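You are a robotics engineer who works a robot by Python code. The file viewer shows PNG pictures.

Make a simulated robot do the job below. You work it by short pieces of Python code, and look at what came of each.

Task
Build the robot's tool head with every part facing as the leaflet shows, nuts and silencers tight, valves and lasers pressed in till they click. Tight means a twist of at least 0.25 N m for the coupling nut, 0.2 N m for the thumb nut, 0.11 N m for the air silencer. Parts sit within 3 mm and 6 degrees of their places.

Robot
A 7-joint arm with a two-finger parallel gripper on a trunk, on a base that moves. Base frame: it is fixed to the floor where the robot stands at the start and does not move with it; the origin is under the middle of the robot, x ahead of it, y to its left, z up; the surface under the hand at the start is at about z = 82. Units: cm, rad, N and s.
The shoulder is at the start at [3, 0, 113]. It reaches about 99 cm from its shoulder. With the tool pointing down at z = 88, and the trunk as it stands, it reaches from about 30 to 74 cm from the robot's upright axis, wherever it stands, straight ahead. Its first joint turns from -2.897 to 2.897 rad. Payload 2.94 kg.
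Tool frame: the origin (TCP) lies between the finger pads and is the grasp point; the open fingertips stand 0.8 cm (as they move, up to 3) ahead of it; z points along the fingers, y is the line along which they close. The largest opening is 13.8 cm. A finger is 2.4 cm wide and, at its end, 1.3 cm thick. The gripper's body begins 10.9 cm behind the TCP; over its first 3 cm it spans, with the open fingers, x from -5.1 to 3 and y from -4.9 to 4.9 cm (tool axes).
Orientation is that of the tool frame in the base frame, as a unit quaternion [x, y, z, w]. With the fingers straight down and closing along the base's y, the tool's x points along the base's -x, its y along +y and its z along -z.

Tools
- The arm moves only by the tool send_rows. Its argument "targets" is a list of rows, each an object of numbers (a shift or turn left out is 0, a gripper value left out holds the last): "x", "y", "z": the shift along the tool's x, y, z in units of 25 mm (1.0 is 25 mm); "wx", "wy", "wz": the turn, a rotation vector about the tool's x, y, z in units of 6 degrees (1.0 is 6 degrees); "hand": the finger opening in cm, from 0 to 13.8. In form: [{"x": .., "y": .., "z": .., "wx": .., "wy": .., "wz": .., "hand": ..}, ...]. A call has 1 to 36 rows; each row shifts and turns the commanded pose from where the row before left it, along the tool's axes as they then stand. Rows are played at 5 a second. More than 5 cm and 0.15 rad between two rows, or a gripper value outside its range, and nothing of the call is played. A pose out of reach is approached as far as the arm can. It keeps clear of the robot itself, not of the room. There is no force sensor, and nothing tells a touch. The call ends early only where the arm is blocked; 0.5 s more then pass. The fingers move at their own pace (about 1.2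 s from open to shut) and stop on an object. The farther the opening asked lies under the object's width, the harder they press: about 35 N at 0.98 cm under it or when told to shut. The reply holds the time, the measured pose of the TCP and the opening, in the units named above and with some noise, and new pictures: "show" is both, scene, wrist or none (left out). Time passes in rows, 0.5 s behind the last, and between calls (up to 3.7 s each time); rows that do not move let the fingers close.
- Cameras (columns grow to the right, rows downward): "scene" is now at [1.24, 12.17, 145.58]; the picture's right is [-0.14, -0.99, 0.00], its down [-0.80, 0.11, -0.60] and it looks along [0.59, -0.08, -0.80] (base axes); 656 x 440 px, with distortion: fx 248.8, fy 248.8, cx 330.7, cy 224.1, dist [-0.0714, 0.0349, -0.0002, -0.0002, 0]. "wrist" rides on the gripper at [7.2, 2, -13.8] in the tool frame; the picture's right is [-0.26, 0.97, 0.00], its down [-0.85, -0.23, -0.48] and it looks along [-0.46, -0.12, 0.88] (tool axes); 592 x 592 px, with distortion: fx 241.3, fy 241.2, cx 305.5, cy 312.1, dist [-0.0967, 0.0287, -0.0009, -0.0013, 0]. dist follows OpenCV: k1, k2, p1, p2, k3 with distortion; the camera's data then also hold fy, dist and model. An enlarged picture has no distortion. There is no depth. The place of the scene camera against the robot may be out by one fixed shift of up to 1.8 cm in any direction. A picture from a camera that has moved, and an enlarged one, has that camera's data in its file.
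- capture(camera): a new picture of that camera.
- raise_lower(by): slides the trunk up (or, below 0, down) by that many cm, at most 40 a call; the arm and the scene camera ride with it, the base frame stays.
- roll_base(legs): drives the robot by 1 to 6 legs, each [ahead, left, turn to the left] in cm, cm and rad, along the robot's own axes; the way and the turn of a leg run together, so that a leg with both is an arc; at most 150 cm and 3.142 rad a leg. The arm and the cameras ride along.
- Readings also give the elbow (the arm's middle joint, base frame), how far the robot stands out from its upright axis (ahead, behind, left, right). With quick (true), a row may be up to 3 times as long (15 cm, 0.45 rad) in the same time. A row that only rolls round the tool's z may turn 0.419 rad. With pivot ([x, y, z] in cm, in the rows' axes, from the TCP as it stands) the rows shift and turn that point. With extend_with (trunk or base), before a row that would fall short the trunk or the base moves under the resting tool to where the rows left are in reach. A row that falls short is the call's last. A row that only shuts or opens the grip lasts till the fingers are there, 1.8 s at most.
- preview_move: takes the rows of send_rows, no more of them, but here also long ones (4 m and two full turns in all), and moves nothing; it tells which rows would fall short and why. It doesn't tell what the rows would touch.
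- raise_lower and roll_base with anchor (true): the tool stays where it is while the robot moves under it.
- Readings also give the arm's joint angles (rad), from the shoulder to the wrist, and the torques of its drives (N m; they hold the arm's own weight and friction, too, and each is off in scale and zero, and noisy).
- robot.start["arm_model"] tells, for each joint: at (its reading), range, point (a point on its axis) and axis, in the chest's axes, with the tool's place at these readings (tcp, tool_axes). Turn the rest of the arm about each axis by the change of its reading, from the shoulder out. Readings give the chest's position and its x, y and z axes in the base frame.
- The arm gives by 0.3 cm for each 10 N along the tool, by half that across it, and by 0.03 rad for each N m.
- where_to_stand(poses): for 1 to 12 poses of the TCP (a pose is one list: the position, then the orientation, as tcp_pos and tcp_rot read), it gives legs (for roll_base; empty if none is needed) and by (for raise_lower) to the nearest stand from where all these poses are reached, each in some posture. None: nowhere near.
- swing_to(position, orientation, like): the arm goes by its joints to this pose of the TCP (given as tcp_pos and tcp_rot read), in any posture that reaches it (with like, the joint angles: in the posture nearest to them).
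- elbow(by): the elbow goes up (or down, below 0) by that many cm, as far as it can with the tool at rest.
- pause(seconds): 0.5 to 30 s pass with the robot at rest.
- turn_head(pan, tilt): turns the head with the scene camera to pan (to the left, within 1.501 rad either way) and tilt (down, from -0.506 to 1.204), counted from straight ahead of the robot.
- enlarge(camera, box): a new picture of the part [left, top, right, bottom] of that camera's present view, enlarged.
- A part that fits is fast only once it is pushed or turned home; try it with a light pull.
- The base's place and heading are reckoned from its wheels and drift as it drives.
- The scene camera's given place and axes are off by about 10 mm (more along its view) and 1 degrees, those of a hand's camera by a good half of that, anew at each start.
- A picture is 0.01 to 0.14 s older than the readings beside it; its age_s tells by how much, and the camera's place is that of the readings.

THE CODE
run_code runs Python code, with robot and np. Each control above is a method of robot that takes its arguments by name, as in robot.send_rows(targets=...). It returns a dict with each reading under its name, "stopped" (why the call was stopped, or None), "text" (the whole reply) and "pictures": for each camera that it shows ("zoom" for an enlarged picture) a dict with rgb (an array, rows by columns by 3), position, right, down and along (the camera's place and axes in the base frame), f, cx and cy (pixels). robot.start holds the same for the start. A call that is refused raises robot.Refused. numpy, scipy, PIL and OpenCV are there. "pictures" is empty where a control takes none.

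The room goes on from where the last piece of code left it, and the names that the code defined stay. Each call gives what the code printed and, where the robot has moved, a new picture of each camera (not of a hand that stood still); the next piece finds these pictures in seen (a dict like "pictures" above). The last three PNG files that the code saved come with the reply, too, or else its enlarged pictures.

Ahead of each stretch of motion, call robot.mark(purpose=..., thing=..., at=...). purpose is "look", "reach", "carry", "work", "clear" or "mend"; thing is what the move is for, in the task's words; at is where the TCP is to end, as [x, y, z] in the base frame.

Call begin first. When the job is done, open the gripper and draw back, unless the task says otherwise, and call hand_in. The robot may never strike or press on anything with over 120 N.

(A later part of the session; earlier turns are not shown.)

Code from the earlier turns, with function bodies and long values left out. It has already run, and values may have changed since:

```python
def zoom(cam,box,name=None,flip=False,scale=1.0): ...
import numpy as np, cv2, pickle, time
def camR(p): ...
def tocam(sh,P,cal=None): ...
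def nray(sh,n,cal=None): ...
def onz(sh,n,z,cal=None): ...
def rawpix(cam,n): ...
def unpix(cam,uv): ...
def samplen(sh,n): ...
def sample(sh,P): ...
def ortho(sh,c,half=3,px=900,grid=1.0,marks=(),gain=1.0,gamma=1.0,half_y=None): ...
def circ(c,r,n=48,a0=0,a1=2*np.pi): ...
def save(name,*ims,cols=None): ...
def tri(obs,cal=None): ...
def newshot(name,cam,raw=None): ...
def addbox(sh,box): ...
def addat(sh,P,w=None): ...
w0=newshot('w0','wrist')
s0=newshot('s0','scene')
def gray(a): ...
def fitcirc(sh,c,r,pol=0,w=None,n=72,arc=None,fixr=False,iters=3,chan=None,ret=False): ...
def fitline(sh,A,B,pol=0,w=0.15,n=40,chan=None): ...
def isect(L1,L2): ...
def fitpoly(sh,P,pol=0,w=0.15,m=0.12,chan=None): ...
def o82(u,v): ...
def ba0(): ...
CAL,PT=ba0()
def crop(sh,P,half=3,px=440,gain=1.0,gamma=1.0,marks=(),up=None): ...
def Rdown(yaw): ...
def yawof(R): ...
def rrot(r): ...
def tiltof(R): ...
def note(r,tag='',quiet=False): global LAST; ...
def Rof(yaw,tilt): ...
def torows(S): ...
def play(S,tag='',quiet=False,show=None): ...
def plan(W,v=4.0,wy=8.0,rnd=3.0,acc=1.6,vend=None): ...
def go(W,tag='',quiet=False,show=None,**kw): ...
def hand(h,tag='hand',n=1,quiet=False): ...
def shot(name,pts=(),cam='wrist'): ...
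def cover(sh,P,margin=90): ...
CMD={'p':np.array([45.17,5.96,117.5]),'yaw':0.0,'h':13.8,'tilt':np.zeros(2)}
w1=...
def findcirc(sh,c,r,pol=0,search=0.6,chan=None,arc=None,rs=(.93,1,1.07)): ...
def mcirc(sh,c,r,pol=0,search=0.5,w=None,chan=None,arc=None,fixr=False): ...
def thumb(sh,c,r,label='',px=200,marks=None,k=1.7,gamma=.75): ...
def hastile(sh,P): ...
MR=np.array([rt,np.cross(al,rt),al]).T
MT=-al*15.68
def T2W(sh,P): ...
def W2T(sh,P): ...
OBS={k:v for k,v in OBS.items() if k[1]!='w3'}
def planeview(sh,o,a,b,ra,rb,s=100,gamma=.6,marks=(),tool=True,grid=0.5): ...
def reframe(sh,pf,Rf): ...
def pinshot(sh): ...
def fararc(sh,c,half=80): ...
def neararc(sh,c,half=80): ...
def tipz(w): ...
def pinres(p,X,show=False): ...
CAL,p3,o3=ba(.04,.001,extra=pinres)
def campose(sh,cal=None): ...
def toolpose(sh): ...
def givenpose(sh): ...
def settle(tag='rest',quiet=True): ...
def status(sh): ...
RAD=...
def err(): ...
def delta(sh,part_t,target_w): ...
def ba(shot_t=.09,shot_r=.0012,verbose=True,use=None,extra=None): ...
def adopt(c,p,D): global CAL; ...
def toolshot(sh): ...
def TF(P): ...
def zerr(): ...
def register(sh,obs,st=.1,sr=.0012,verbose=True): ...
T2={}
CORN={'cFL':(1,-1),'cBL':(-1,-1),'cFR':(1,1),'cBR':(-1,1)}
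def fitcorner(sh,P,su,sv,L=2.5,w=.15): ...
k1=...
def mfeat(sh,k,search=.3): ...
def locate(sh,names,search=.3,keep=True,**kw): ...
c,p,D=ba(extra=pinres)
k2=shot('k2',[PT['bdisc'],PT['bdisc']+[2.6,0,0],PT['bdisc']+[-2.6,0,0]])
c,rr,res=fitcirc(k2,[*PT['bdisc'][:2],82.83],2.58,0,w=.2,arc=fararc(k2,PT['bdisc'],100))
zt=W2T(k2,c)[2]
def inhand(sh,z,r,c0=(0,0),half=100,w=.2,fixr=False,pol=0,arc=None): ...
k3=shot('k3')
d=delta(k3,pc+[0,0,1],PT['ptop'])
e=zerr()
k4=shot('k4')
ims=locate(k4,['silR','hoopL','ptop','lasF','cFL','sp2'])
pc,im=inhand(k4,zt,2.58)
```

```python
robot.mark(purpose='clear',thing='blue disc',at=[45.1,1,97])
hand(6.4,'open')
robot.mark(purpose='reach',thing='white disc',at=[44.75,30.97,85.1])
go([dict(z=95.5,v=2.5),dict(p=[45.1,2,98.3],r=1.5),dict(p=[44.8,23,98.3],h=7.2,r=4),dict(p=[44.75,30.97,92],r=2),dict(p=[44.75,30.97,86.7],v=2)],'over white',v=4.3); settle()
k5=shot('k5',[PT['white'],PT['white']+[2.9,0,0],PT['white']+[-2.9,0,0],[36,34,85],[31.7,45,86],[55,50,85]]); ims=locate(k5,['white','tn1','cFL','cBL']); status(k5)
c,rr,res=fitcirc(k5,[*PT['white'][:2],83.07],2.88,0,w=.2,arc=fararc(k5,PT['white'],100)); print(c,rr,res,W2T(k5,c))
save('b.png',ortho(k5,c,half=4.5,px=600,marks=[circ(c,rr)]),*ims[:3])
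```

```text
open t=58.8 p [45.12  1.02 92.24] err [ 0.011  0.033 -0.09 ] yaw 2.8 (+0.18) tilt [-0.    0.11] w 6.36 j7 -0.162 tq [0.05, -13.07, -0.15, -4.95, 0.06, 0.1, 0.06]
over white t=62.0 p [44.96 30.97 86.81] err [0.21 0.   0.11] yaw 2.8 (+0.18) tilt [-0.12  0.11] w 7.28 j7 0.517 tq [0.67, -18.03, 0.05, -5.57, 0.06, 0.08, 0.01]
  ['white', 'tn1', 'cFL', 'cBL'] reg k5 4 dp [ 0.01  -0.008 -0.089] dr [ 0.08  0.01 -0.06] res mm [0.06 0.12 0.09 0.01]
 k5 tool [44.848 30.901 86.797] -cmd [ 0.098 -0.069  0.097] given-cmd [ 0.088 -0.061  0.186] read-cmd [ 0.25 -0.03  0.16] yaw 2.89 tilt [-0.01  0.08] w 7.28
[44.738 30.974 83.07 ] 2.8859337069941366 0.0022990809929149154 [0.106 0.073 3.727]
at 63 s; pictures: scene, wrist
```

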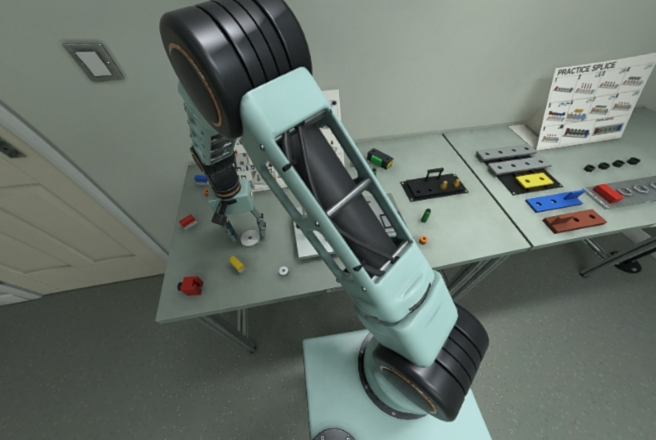

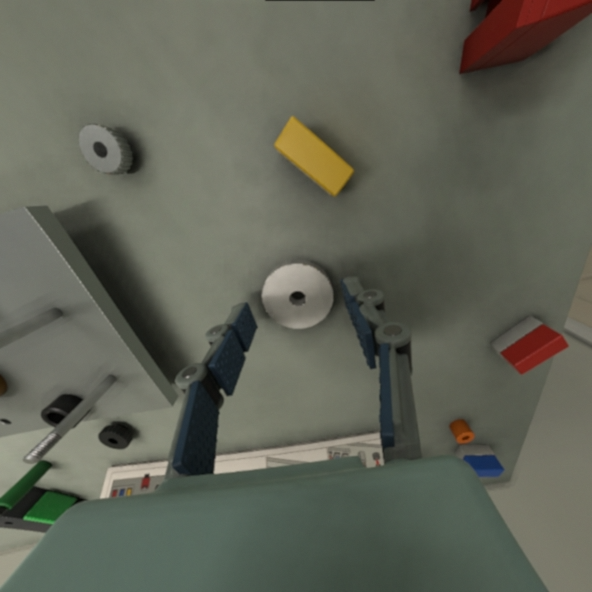

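```python
d=delta(k5,[0,0,3.7],c)
go(dict(p=[CMD['p'][0]+d[0],CMD['p'][1]+d[1],85.07],v=1.2),'at white')
hand(4.8,'grip')
k6=shot('k6'); ims=locate(k6,['tn1','cFL','cBL','cnut']); status(k6); zt=toolpose(k6)[0][2]-83.07
pc,im=inhand(k6,zt,2.886)
robot.mark(purpose='carry',thing='white disc',at=[44.88,1.0,93.3])
go([dict(z=90,v=2,r=1.5),dict(p=[44.8,24,98.5]),dict(p=[44.8,3,98.8],r=2),dict(p=[44.88+pc[0],1.0,96.65],v=1.5)],'over post',v=4.3); settle()
k7=shot('k7'); ims=locate(k7,['silR','p1top','p2top','lasF','cFL','cFR','sp2']); status(k7)
pc,im=inhand(k7,zt,2.886); d=delta(k7,pc+[0,0,1.2],PT['ptop']); print(d)
save('a.png',*ims); save('b.png',im)
```

```text
at white t=63.4 p [44.59 31.04 84.95] err [-0.05   0.003 -0.12 ] yaw 2.8 (+0.18) tilt [-0.    0.11] w 7.28 j7 0.496 tq [-0.21, -18.21, -0.06, -5.21, 0.07, 0.08, 0.09]
grip t=64.1 p [44.59 31.05 84.98] err [-0.05   0.013 -0.09 ] yaw 2.8 (+0.18) tilt [-0.    0.11] w 5.74 j7 0.496 tq [0.18, -17.6, -0.02, -5.08, 0.11, 0.08, 0.05]
  ['tn1', 'cBL', 'cnut'] reg k6 3 dp [-0.093  0.05  -0.033] dr [-0.   -0.02  0.06] res mm [0.01 0.03 0.04]
 k6 tool [44.622 31.059 85.029] -cmd [-0.018  0.022 -0.041] given-cmd [ 0.075 -0.028 -0.008] read-cmd [-0.05   0.013 -0.09 ] yaw 2.93 tilt [0.02 0.12] w 5.74
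 in hand [-0.095  0.022  1.959] r 2.881 res 0.003
over post t=67.3 p [44.75  1.11 96.62] err [-0.035  0.11  -0.03 ] yaw 2.8 (+0.18) tilt [-0.12  0.23] w 5.74 j7 -0.127 tq [-0.32, -12.53, -0.36, -6.39, 0.01, 0.19, 0.07]
  ['silR', 'p1top', 'p2top', 'lasF', 'cFL', 'cFR', 'sp2'] reg k7 7 dp [-0.015  0.142  0.085] dr [ 0.04  0.09 -0.02] res mm [0.05 0.02 0.03 0.06 0.04 0.03 0.01]
 k7 tool [44.751  1.008 96.639] -cmd [-0.035  0.008 -0.011] given-cmd [-0.019 -0.134 -0.097] read-cmd [-0.025  0.13  -0.02 ] yaw 2.90 tilt [-0.01  0.13] w 5.74
 in hand [-0.09   0.02   1.959] r 2.882 res 0.007
[ 0.04  -0.031 -0.519]
at 68 s; pictures: scene, wrist, a.png, b.png
```

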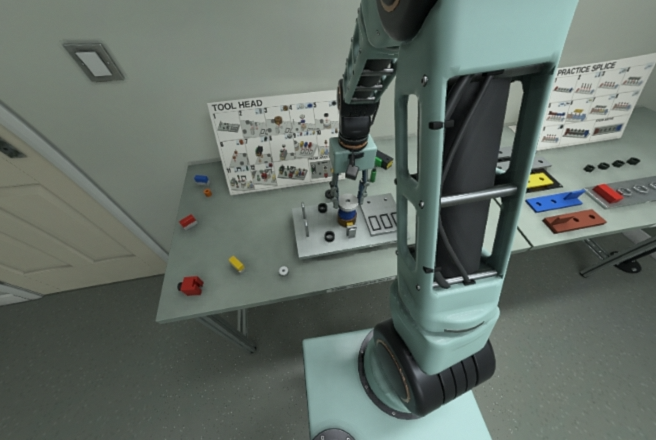

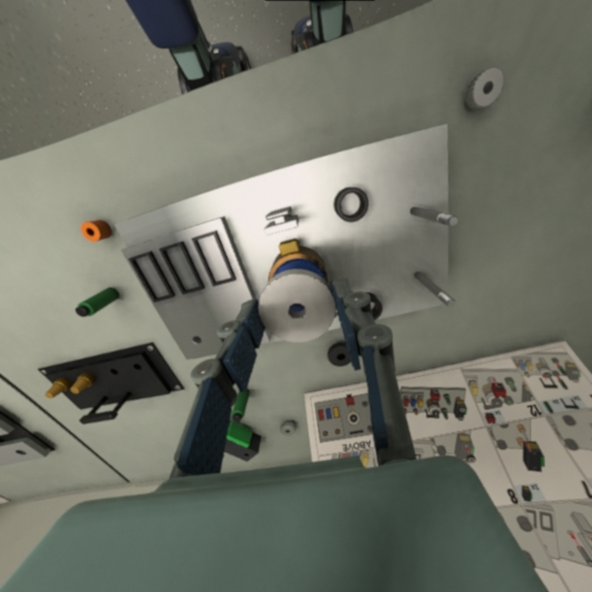

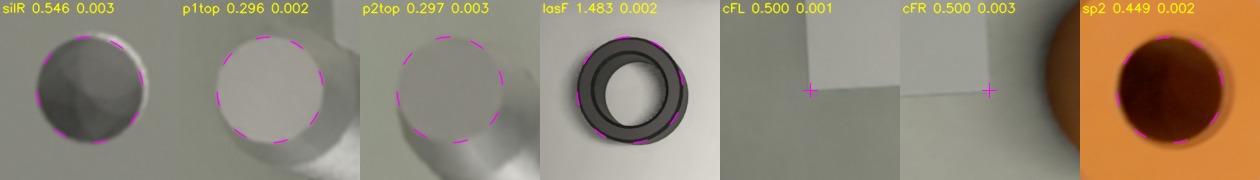

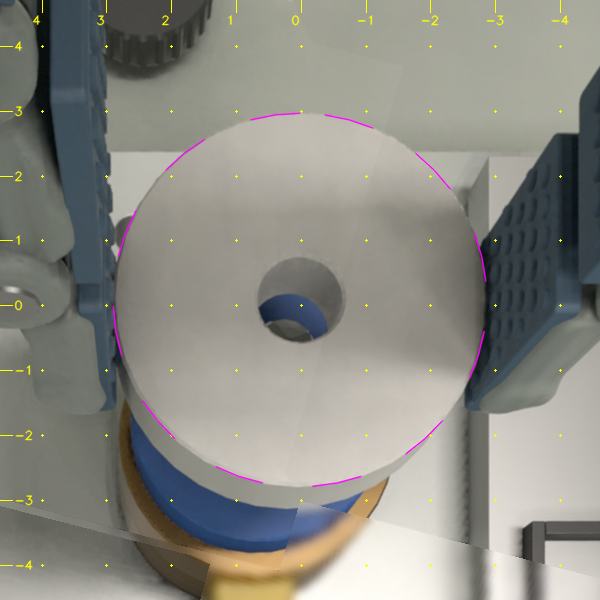

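```python
go([dict(p=CMD['p']+[d[0],d[1],-.3],v=.6,r=.08),dict(z=95.5,v=.6)],'enter'); e=zerr(); print(e)
if e[2]<.25:
    go([dict(z=93.9,v=1.2),dict(z=93.25,v=.6)],'seat'); print(zerr())
k8=shot('k8'); ims=locate(k8,['silR','ptop','lasF','cFL','sp2']); status(k8)
pc,im=inhand(k8,zt,2.886); print(T2W(k8,pc))
# leaflet corners from raw pixels (scene, wrist at the start)
for nm,a,b in (('top left',(206.8,102.6),(551,424.5)),('top right',(339.5,90.5),None),('bottom right',(345.5,179.5),(289,328.5)),('bottom left',(230,195.5),(467,283))):
    if b: print(nm,tri([(s0,unpix('scene',a)),(w0,unpix('wrist',b))]))
save('b.png',im,crop(s0,PT['cnut']-[0,0,.8],2.6,600,gamma=.5,marks=[circ(PT['cnut']-[0,0,z_],r_,a0=2.2,a1=4.2) for z_,r_ in ((0,1.85),(1.3,1.9),(1.72,1.2))]),crop(k4,PT['cnut']-[0,0,.8],2.6,600,gamma=.5))
```

```text
enter t=68.6 p [44.8   1.04 95.4 ] err [-0.025  0.071 -0.1  ] yaw 2.8 (+0.18) tilt [-0.12  0.11] w 5.74 j7 -0.134 tq [0.38, -13.03, -0.1, -5.65, 0.15, 0.06, 0.04]
[-0.027  0.09  -0.083]
seat t=69.7 p [44.77  1.11 93.24] err [-0.055  0.141 -0.01 ] yaw 2.8 (+0.06) tilt [-0.12  0.11] w 5.74 j7 -0.145 tq [0.09, -13.16, 0.56, -5.25, 0.33, 0.0, 0.02]
[-0.015  0.089  0.07 ]
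  ['silR', 'ptop', 'lasF', 'cFL', 'sp2'] reg k8 5 dp [-0.05   0.041 -0.094] dr [ 0.12 -0.02  0.02] res mm [0.   0.07 0.04 0.04 0.02]
 k8 tool [44.801  1.047 93.305] -cmd [-0.024  0.078  0.055] given-cmd [0.026 0.038 0.149] read-cmd [-0.055  0.141 -0.01 ] yaw 2.88 tilt [-0.04  0.08] w 5.74
 in hand [-0.088  0.026  1.959] r 2.883 res 0.007
[44.887  1.08  91.347]
top left (array([ 80.142,  39.55 , 108.296]), [0.12670052520938582, 0.12670052520938785])
bottom right (array([66.333, -2.981, 82.192]), [0.006860101682689354, 0.006860101682694339])
bottom left (array([64.86 , 39.22 , 82.266]), [0.12096522495666386, 0.12096522495666044])
at 70 s; pictures: scene, wrist, b.png
```

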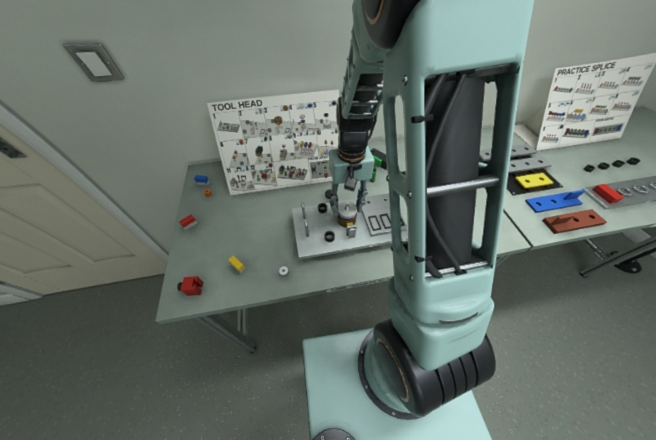

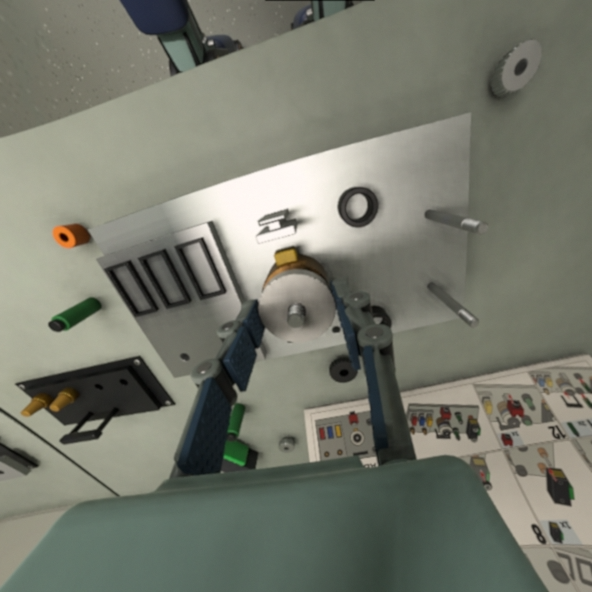

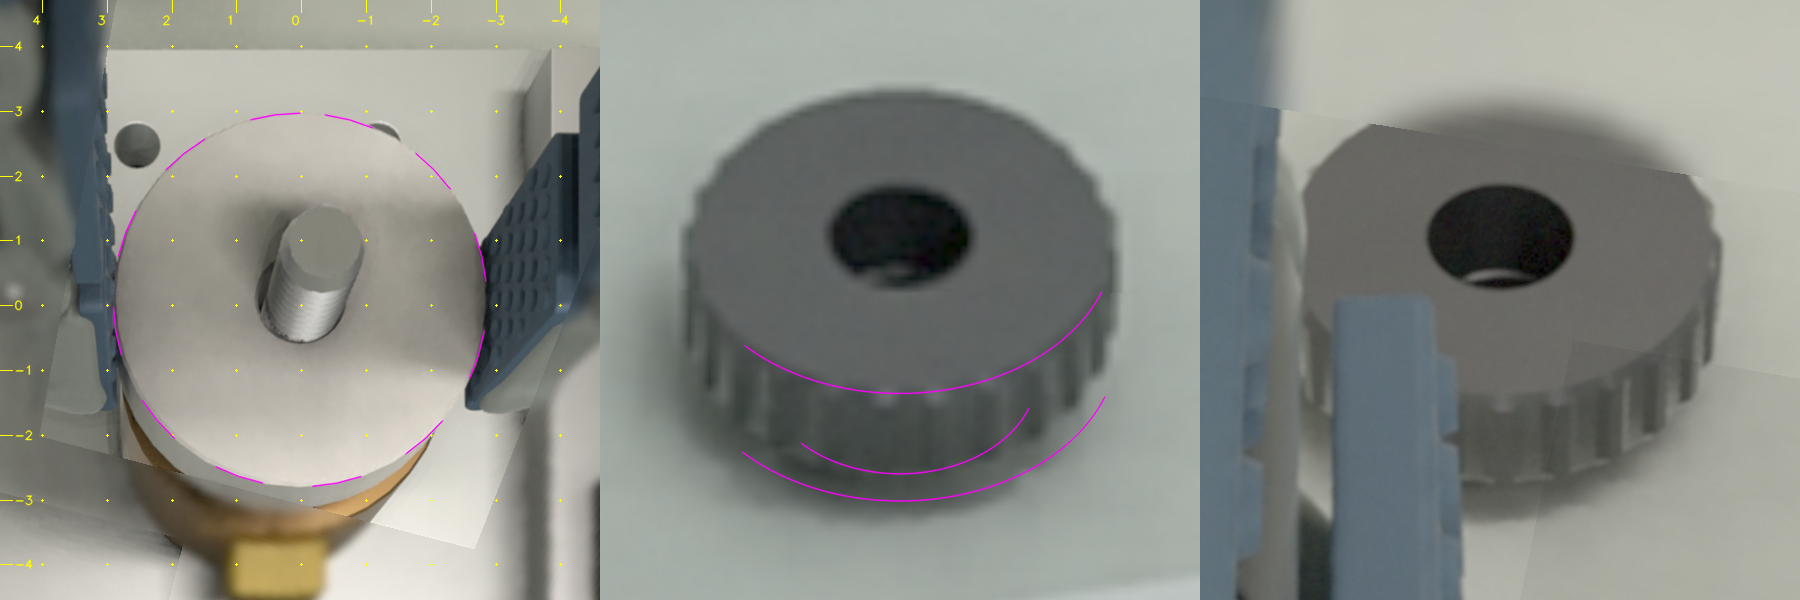

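```python
robot.mark(purpose='clear',thing='white disc',at=[44.8,1,97])
hand(7.0,'open')
robot.mark(purpose='reach',thing='coupling nut',at=[59.07,3.94,85.3])
go([dict(z=95.6,v=2.5,r=1),dict(p=[45.8,1.2,98],yaw=8,r=1.5),dict(p=[57,3.6,96.5],yaw=65,h=5.4,r=3),dict(p=[59.05,3.94,91],yaw=88,r=2),dict(p=[59.05,3.94,86.7],yaw=90,v=2)],'over nut',v=4.3,wy=8.3); settle()
n1=shot('n1',[PT['cnut'],PT['cnut']+[0,1.8,0],[74.1,-7.6,83],[72,-20,85],[64.8,-13,86]]); ims=locate(n1,['cnut','hoopL','hoopR','silL','lasB','ptop','tn2']); status(n1)
print(W2T(n1,PT['cnut']))
save('a.png',*ims); save('b.png',ortho(n1,PT['cnut'],half=3,px=700,gamma=.6,marks=[circ(PT['cnut'],.625)],grid=.5))
```

```text
open t=70.2 p [44.77  1.12 93.22] err [-0.055  0.151 -0.03 ] yaw 2.8 (+0.06) tilt [-0.    0.11] w 6.94 j7 -0.147 tq [0.39, -12.85, -0.17, -5.58, 0.11, 0.14, 0.02]
over nut t=73.6 p [59.03  4.06 86.53] err [-0.02  0.12 -0.17] yaw 90.0 (-0.08) tilt [ 0.16 -0.  ] w 5.33 j7 -1.436 tq [-0.14, -19.57, 0.83, -5.83, 0.02, 0.0, 0.1]
  ['cnut', 'hoopL', 'hoopR', 'silL', 'lasB', 'tn2'] reg n1 6 dp [-0.004  0.153  0.048] dr [ 0.03 -0.01  0.01] res mm [0.13 0.03 0.01 0.05 0.01 0.04]
 n1 tool [59.053  3.98  86.729] -cmd [0.003 0.04  0.029] given-cmd [ 0.007 -0.113 -0.019] read-cmd [-0.02  0.11 -0.12] yaw 89.79 tilt [0.2  0.02] w 5.33
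[ 0.046 -0.008  3.148]
at 74 s; pictures: scene, wrist, a.png, b.png
```

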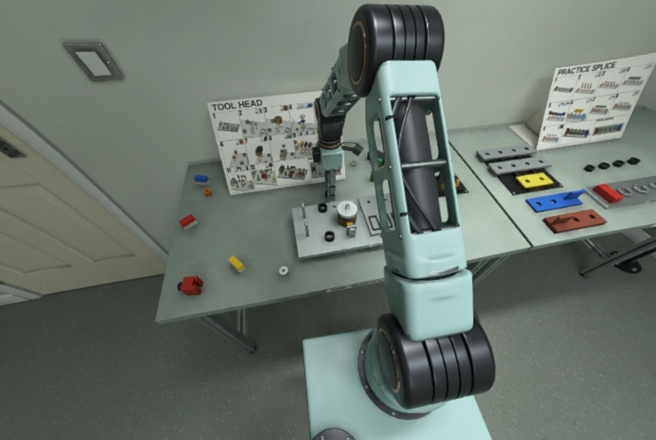

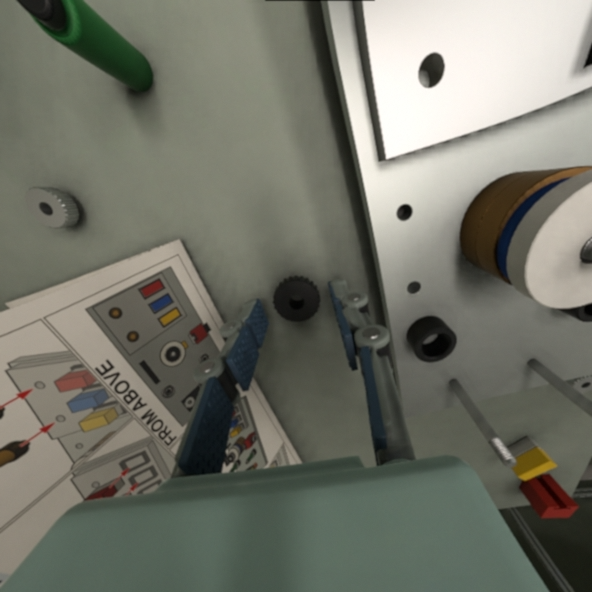

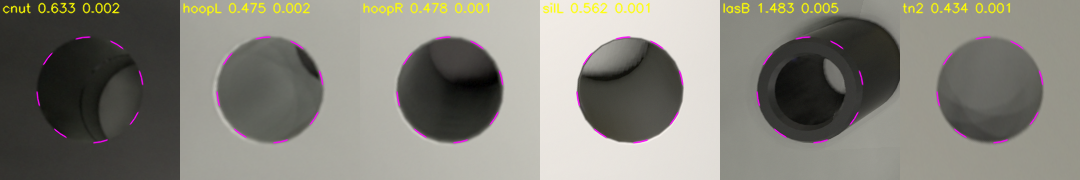

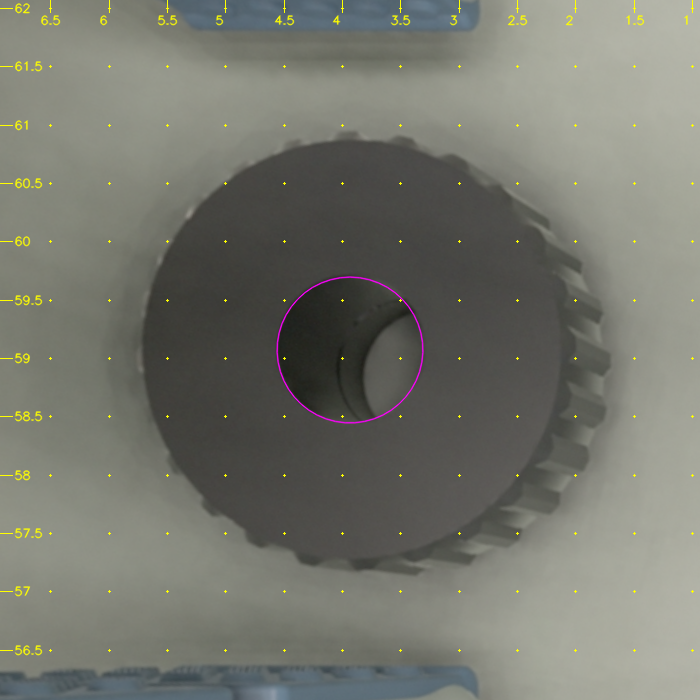

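```python
d=delta(n1,[0,0,3.15],PT['cnut'])
go(dict(p=[CMD['p'][0]+d[0],CMD['p'][1]+d[1],85.3],v=1.1),'at nut')
hand(2.6,'grip')
n2=shot('n2',[PT['cnut']]); ims=locate(n2,['hoopL','hoopR','silL','lasB','tn2']); status(n2); zt=toolpose(n2)[0][2]-PT['cnut'][2]
pc,im=inhand(n2,zt,.633,half=180,w=.12,pol=1)
robot.mark(purpose='carry',thing='coupling nut',at=[44.88,1.0,96.0])
R155=Rdown(155); tgt=PT['ptop']-R155@(pc+[0,0,1.72])+[0,0,.45]; print(tgt)
S=plan([dict(z=90,v=2,r=1.5),dict(p=[57,3.5,98.5],yaw=112),dict(p=[46,1.2,99],yaw=152,r=2),dict(p=tgt,yaw=155,v=1.5)],v=4.0)
print(robot.preview_move(targets=torows(S))['text'])
r=play(S,'over post'); settle(); print([l for l in r['text'].split('\n') if 'allow' in l])
n3=shot('n3'); ims=locate(n3,['silL','silR','p1top','p2top','lasF','lasB','hoopL','hoopR','cFL','cFR']); status(n3)
pc,im=inhand(n3,zt,.633,half=180,w=.12,pol=1); d=delta(n3,pc+[0,0,1.72],PT['ptop']); print(d)
save('a.png',*ims); save('b.png',im,crop(n3,CMD['p']-[0,0,3],3.5,700,gamma=.6))
```

```text
at nut t=74.9 p [59.    3.81 85.22] err [-0.058 -0.084 -0.08 ] yaw 90.0 (-0.16) tilt [ 0.16 -0.  ] w 5.33 j7 -1.436 tq [0.34, -18.96, 1.11, -5.78, 0.05, -0.02, 0.02]
grip t=75.6 p [59.    3.81 85.23] err [-0.058 -0.084 -0.07 ] yaw 90.0 (-0.16) tilt [ 0.16 -0.  ] w 3.74 j7 -1.436 tq [0.08, -18.73, 1.21, -6.05, 0.07, 0.13, 0.05]
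  ['hoopL', 'hoopR', 'silL', 'lasB', 'tn2'] reg n2 5 dp [-0.02   0.1    0.039] dr [-0.03 -0.   -0.07] res mm [0.08 0.06 0.04 0.07 0.02]
 n2 tool [59.032  3.868 85.235] -cmd [-0.027 -0.026 -0.065] given-cmd [-0.007 -0.126 -0.104] read-cmd [-0.058 -0.084 -0.07 ] yaw 89.79 tilt [ 0.21 -0.01] w 3.74
 in hand [-0.055  0.014  1.654] r 0.636 res 0.002
[44.934  0.997 96.785]
every row is in reach
over post t=78.9 p [44.78  1.12 96.82] err [-0.154  0.123  0.035] yaw 155.0 (-0.07) tilt [ 0.09 -0.14] w 3.74 j7 -2.539 tq [-0.12, -12.34, 1.56, -6.12, 0.13, 0.13, 0.08]
["joints allow a turn about the tool's z of: [6.283, -1.222]"]
  ['silL', 'silR', 'p2top', 'lasF', 'lasB', 'hoopL', 'hoopR', 'cFR'] reg n3 8 dp [ 0.08   0.19  -0.065] dr [ 0.04 -0.07  0.02] res mm [0.05 0.07 0.08 0.1  0.09 0.03 0.07 0.03]
 n3 tool [44.823  1.076 96.767] -cmd [-0.11   0.078 -0.018] given-cmd [-0.191 -0.112  0.047] read-cmd [-0.114  0.133  0.055] yaw 154.96 tilt [ 0.03 -0.06] w 3.74
 in hand [-0.092  0.01   1.654] r 0.610 res 0.009
[ 0.141 -0.094 -0.432]
at 79 s; pictures: scene, wrist, a.png, b.png
```

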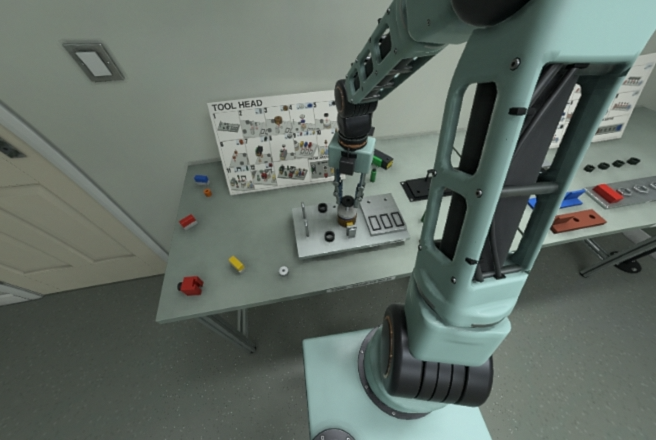

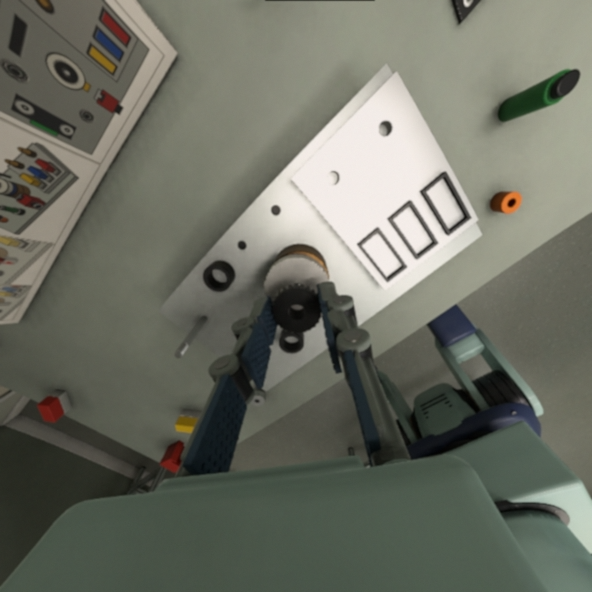

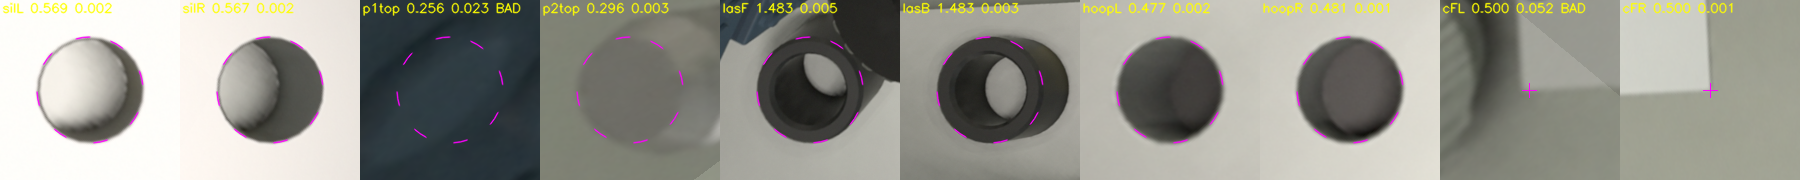

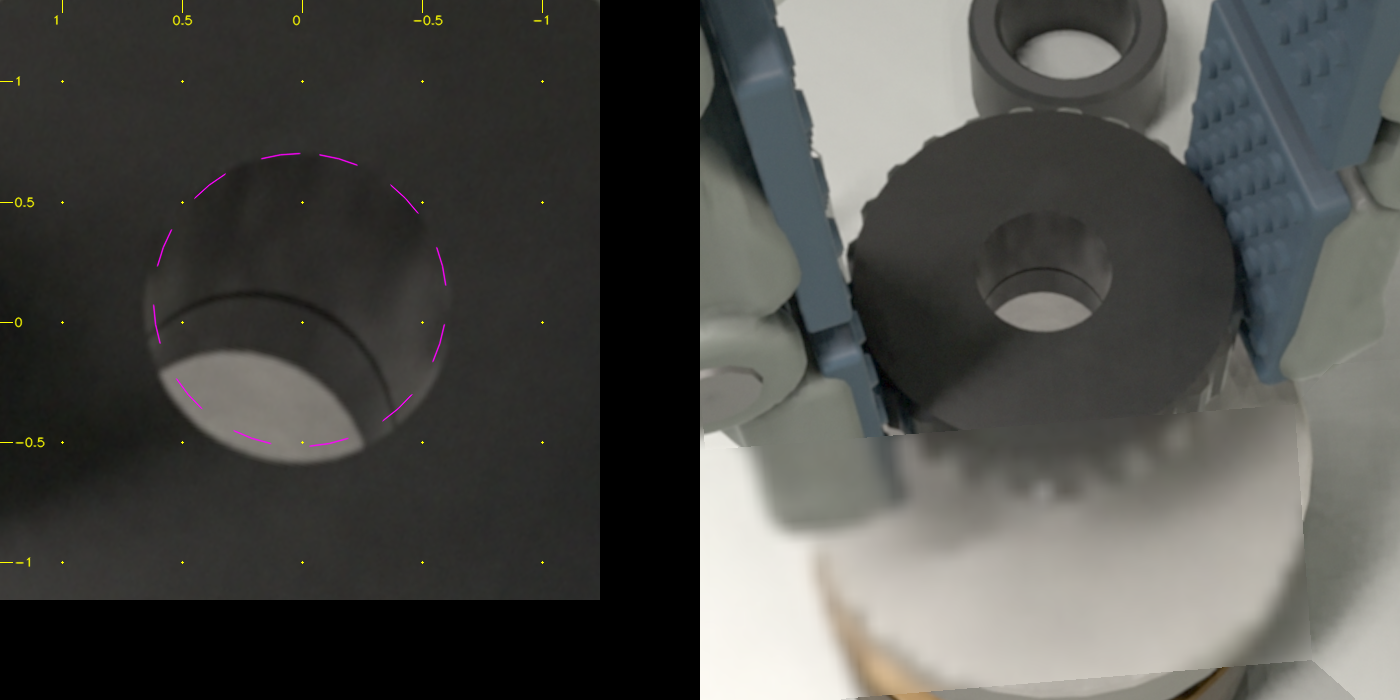

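```python
pc,im=inhand(n3,zt,.636,half=180,w=.12,pol=0,fixr=True); d=delta(n3,pc+[0,0,1.72],PT['ptop']); print(d)
go([dict(p=CMD['p']+[d[0],d[1],-.25],v=.5,r=.08),dict(z=CMD['p'][2]-.43-.45,v=.4)],'onto post'); settle(quiet=False)
n4=shot('n4'); ims=locate(n4,['silL','silR','p2top','lasB','hoopL','hoopR','cFR']); status(n4)
pc,im=inhand(n4,zt,.636,half=180,w=.12,pol=0,fixr=True); print('nut top',T2W(n4,pc),'bottom-post',delta(n4,pc+[0,0,1.72],PT['ptop']))
save('b.png',im,crop(n4,CMD['p']-[0,0,3],3.5,700,gamma=.6))
```

```text
in hand [-0.054  0.017  1.654] r 0.636 res 0.005
[ 0.11  -0.072 -0.432]
onto post t=80.2 p [45.03  0.99 95.86] err [-0.014  0.064 -0.045] yaw 155.0 (-0.07) tilt [ 0.11 -0.02] w 3.74 j7 -2.531 tq [-0.01, -12.23, 1.48, -5.84, 0.0, 0.06, 0.08]
rest t=80.7 p [45.02  0.98 95.87] err [-0.024  0.054 -0.035] yaw 155.0 (-0.07) tilt [ 0.09 -0.14] w 3.74 j7 -2.531 tq [0.22, -12.51, 1.65, -5.93, 0.1, 0.09, 0.05]
  ['silL', 'silR', 'p2top', 'lasB', 'hoopL', 'hoopR', 'cFR'] reg n4 7 dp [-0.083  0.055 -0.021] dr [ 0.05 -0.04 -0.04] res mm [0.05 0.06 0.02 0.07 0.03 0.06 0.05]
 n4 tool [44.999  0.992 95.841] -cmd [-0.044  0.066 -0.063] given-cmd [ 0.039  0.01  -0.043] read-cmd [-0.024  0.054 -0.035] yaw 154.96 tilt [ 0.02 -0.03] w 3.74
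 in hand [-0.059  0.012  1.654] r 0.636 res 0.002
nut top [44.941  1.005 94.188] bottom-post [-0.064  0.004  0.493]
at 81 s; pictures: scene, wrist, b.png
```

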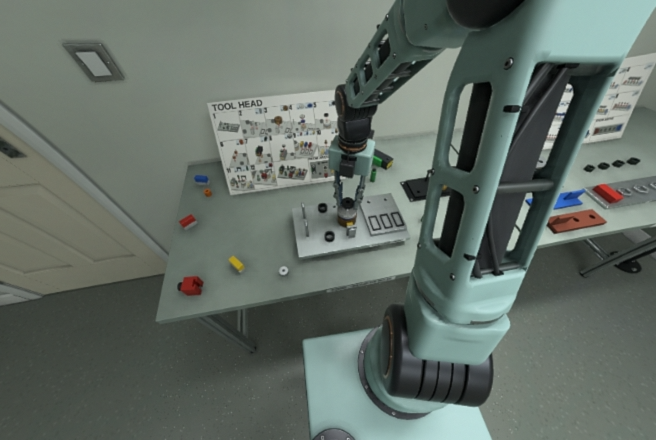

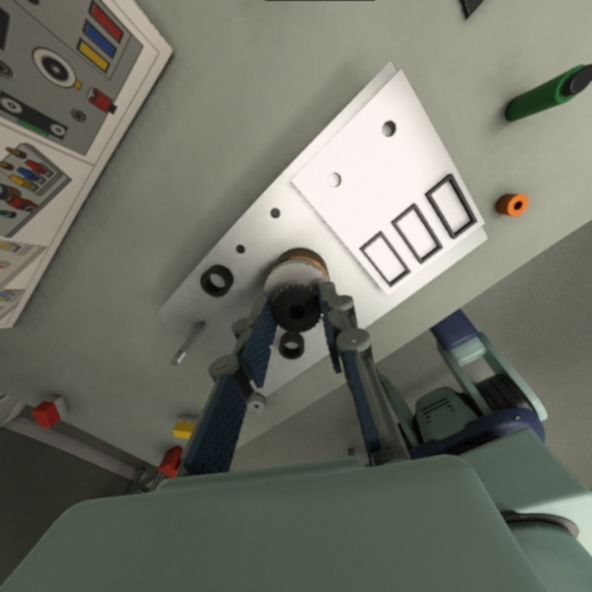

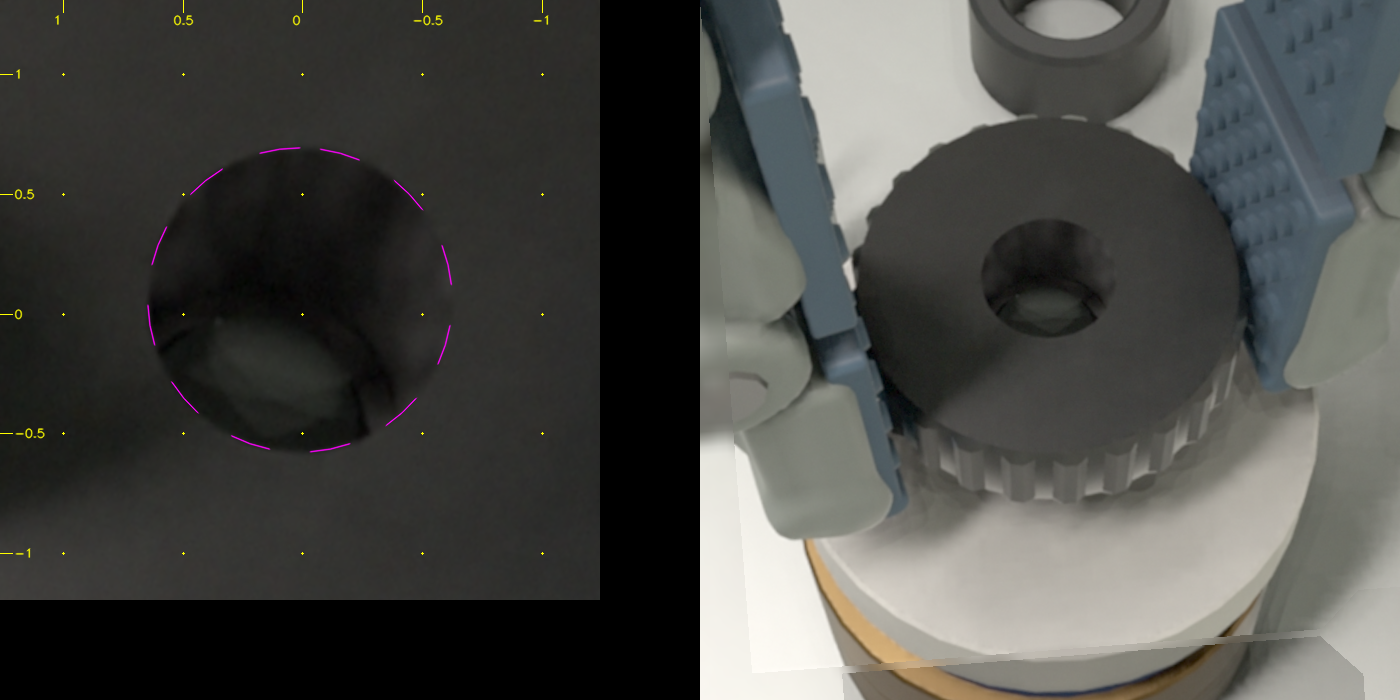

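```python
NUTM=['silL','silR','p1top','p2top','lasB','lasF','hoopL','hoopR','cFR','cFL','cBL']
def vis(sh,P,margin=.0):
    """rough test that P is not hidden by the hand"""
    p,R=toolpose(sh); T=(np.array(P)-p)@R; c=MT+MR@CAL['wrist'][:3]; w=sh['read']['width']
    u,v=rawpix('wrist',tocam(sh,P))
    if not(12<u<580 and 12<v<452) or ((T-c)@MR[:,2])<=0: return False
    for t in np.linspace(0,1,200):
        q=c+(T-c)*t
        if -11<q[2]<tipz(w)+.3 and abs(q[0])<1.6:
            lo,hi=(w/2-.3,w/2+2.5) if q[2]>-5 else (min(w/2,2.1)-.3,max(w/2,2.1)+2.5)
            if lo<abs(q[1])<hi: return False
    return True
def look(name,names=None,n=6,quiet=False,pts=()):
    sh=shot(name,pts); register(sh,[],verbose=False); ks=[k for k in (names or LM) if vis(sh,PT[k])]
    c,_=campose(sh); ks.sort(key=lambda k:np.linalg.norm(PT[k]-c)*(1+np.hypot(*tocam(sh,PT[k]))**2*.3)); sh['ims']=locate(sh,ks[:n+1]); status(sh); return sh
LM=NUTM+['sp2','tn1','tn2']
go(dict(p=CMD['p']+[-.05,0,-.6],v=.4),'lower'); settle(quiet=False)
n5=look('n5')
pc,im=inhand(n5,zt,.636,half=180,w=.12,pol=0,fixr=True); print('nut top',T2W(n5,pc),'bottom-post',delta(n5,pc+[0,0,1.72],PT['ptop']))
save('b.png',im,crop(n5,CMD['p']-[0,0,3],3.5,700,gamma=.6))
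```

```text
lower t=81.4 p [44.99  1.   95.28] err [-0.004  0.074 -0.025] yaw 155.0 (-0.07) tilt [ 0.09 -0.14] w 3.74 j7 -2.525 tq [-0.06, -12.06, 1.46, -6.01, 0.01, 0.02, 0.05]
rest t=81.9 p [44.99  1.   95.27] err [-0.004  0.074 -0.035] yaw 155.0 (-0.07) tilt [-0.02 -0.11] w 3.74 j7 -2.525 tq [0.05, -12.5, 1.6, -5.83, 0.08, 0.01, 0.07]
  ['silL', 'hoopR', 'hoopL', 'lasB', 'p2top', 'lasF', 'silR'] reg n5 7 dp [-0.035  0.158 -0.071] dr [-0.01 -0.04 -0.04] res mm [0.05 0.06 0.04 0.11 0.05 0.05 0.02]
 n5 tool [44.986  0.991 95.277] -cmd [-0.008  0.065 -0.028] given-cmd [ 0.028 -0.093  0.044] read-cmd [-0.004  0.074 -0.035] yaw 154.97 tilt [ 0.01 -0.01] w 3.74
 in hand [-0.057  0.015  1.654] r 0.636 res 0.004
nut top [44.928  1.001 93.623] bottom-post [-0.05   0.008  1.058]
at 82 s; pictures: scene, wrist, b.png
```

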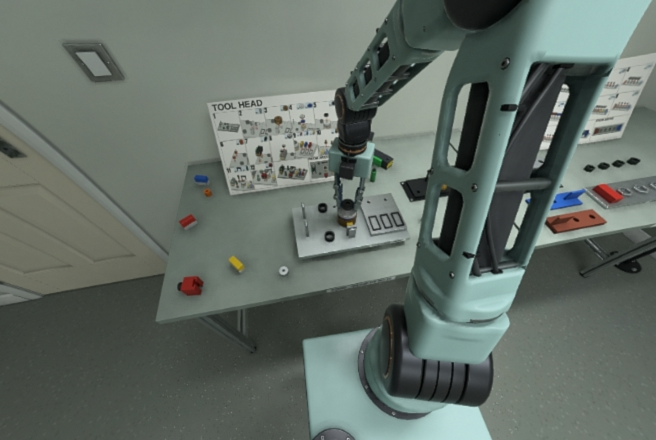

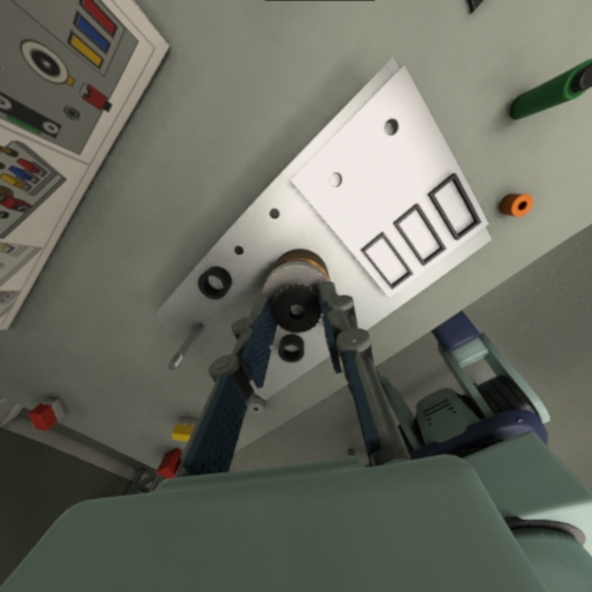

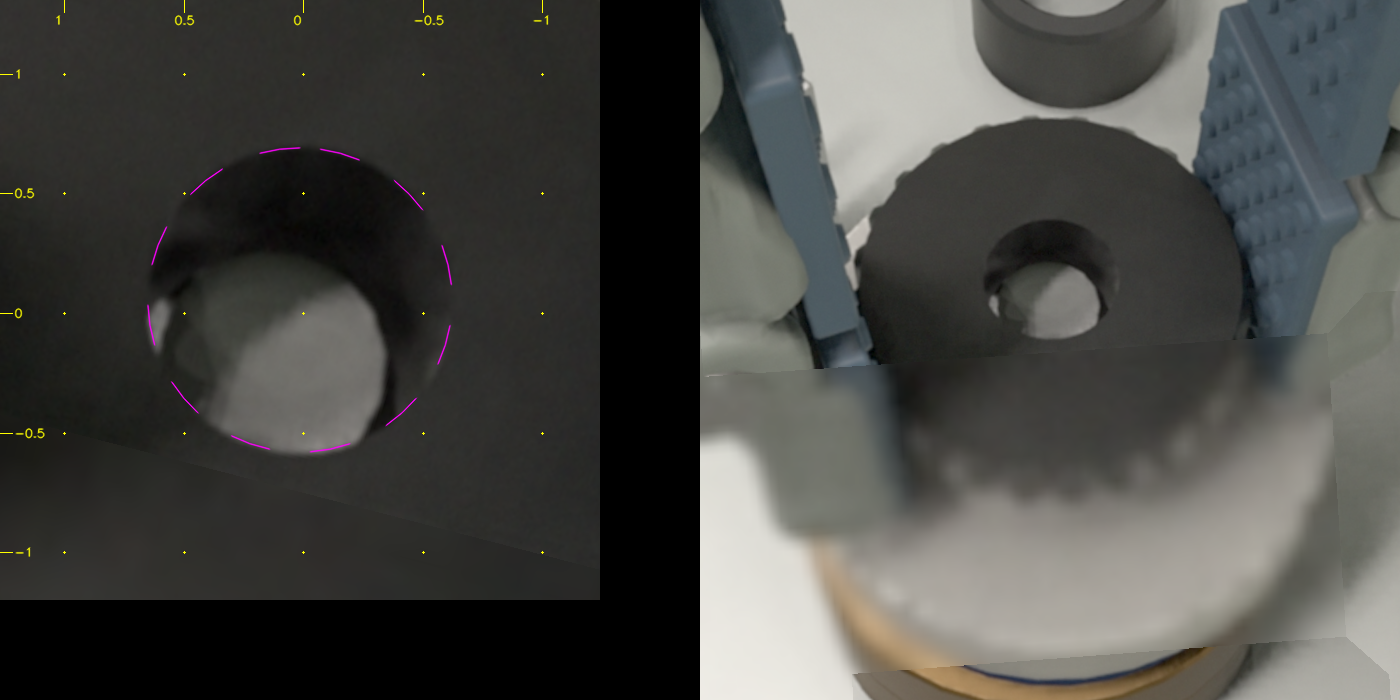

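```python
go(dict(p=CMD['p']+[-.03,0,-.5],v=.4),'lower'); settle(quiet=False)
n6=look('n6')
pc,im=inhand(n6,zt,.636,half=180,w=.12,pol=0,fixr=True); print('nut top',T2W(n6,pc),'bottom-post',delta(n6,pc+[0,0,1.72],PT['ptop']))
cover(n6,T2W(n6,[2,0,3]))
save('b.png',im,crop(n6,CMD['p']-[0,0,3],3.5,700,gamma=.6))
```

```text
lower t=82.5 p [44.8   0.96 95.18] err [-0.164  0.034  0.375] yaw 155.0 (-0.07) tilt [ 0.11 -0.02] w 3.74 j7 -2.525 tq [-0.13, -7.93, 1.09, -3.73, -0.04, -0.47, 0.08]
rest t=83.0 p [44.8   0.96 95.18] err [-0.164  0.034  0.375] yaw 155.0 (-0.07) tilt [ 0.11 -0.02] w 3.74 j7 -2.525 tq [0.04, -8.89, 1.39, -3.61, 0.02, -0.42, 0.05]
  ['silL', 'hoopR', 'hoopL', 'lasB', 'lasF', 'p2top', 'silR'] reg n6 7 dp [ 0.075  0.014 -0.049] dr [ 0.01 -0.    0.03] res mm [0.05 0.06 0.04 0.11 0.03 0.02 0.04]
 n6 tool [44.939  1.001 95.148] -cmd [-0.024  0.075  0.343] given-cmd [-0.1    0.061  0.392] read-cmd [-0.164  0.034  0.375] yaw 154.97 tilt [ 0.09 -0.  ] w 3.74
 in hand [-0.059  0.017  1.654] r 0.636 res 0.005
nut top [44.881  1.01  93.494] bottom-post [-0.006 -0.002  1.187]
at 83 s; pictures: scene, wrist, b.png
```

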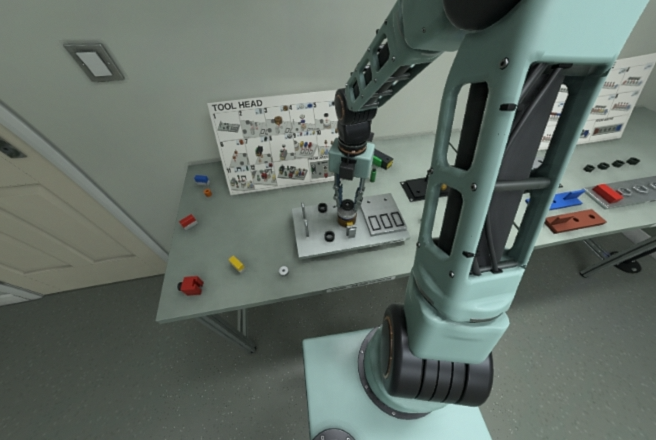

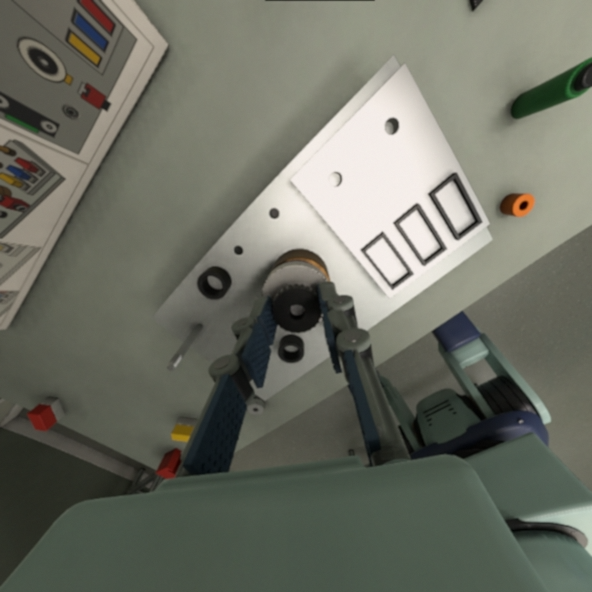

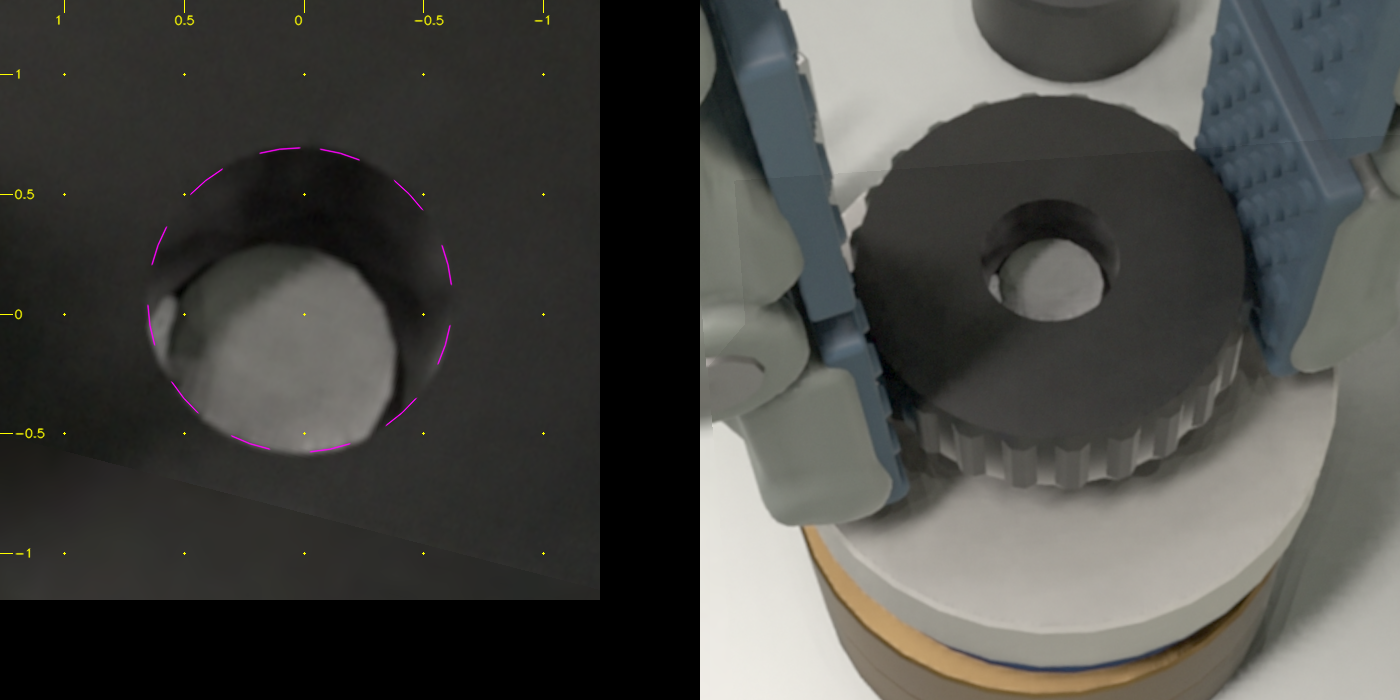

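```python
def screw(dyaw,dz=0,pc=(0,0,0),step=8.4,tag='screw',dxy=(0,0),quiet=False):
    pc=np.array([pc[0],pc[1],0.]); C=CMD['p']+Rdown(CMD['yaw'])@pc; n=max(1,int(np.ceil(abs(dyaw)/step))); S=[]
    for i in range(1,n+1):
        y=CMD['yaw']+dyaw*i/n; S.append((C-Rdown(y)@pc+np.array([dxy[0],dxy[1],dz])*i/n,y,None,np.zeros(2)))
    return play(S,tag,quiet)
robot.mark(purpose='work',thing='coupling nut',at=[44.9,1.0,94.65])
screw(-90,dz=+.1,pc=pc); settle(quiet=False)
n7=look('n7'); pc2,im=inhand(n7,zt,.636,half=180,w=.12,pol=0,fixr=True); print('nut top',T2W(n7,pc2))
cover(n7,T2W(n7,[2,0,3]))
save('b.png',im,crop(n7,CMD['p']-[0,0,3],3.5,700,gamma=.6))
```

```text
screw t=85.6 p [44.83  0.91 95.18] err [-0.064  0.035  0.275] yaw 65.0 (+0.35) tilt [0.19 0.12] w 3.74 j7 -1.108 tq [0.69, -10.38, -0.73, -4.98, -0.27, -0.13, 0.11]
rest t=86.1 p [44.83  0.91 95.18] err [-0.064  0.035  0.275] yaw 65.0 (+0.25) tilt [0.19 0.12] w 3.74 j7 -1.107 tq [1.15, -10.77, -0.57, -4.81, -0.37, -0.19, 0.09]
  ['lasF', 'silL', 'lasB', 'silR', 'cFL', 'cFR'] reg n7 6 dp [0.142 0.085 0.013] dr [ 0.02  0.01 -0.01] res mm [0.05 0.05 0.04 0.05 0.02 0.06]
 n7 tool [44.847  0.936 95.103] -cmd [-0.047  0.061  0.198] given-cmd [-0.189 -0.024  0.185] read-cmd [-0.064  0.035  0.275] yaw 65.09 tilt [0.25 0.14] w 3.74
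 in hand [-0.062  0.016  1.654] r 0.636 res 0.004
nut top [44.865  1.002 93.449]
at 86 s; pictures: scene, wrist, b.png
```

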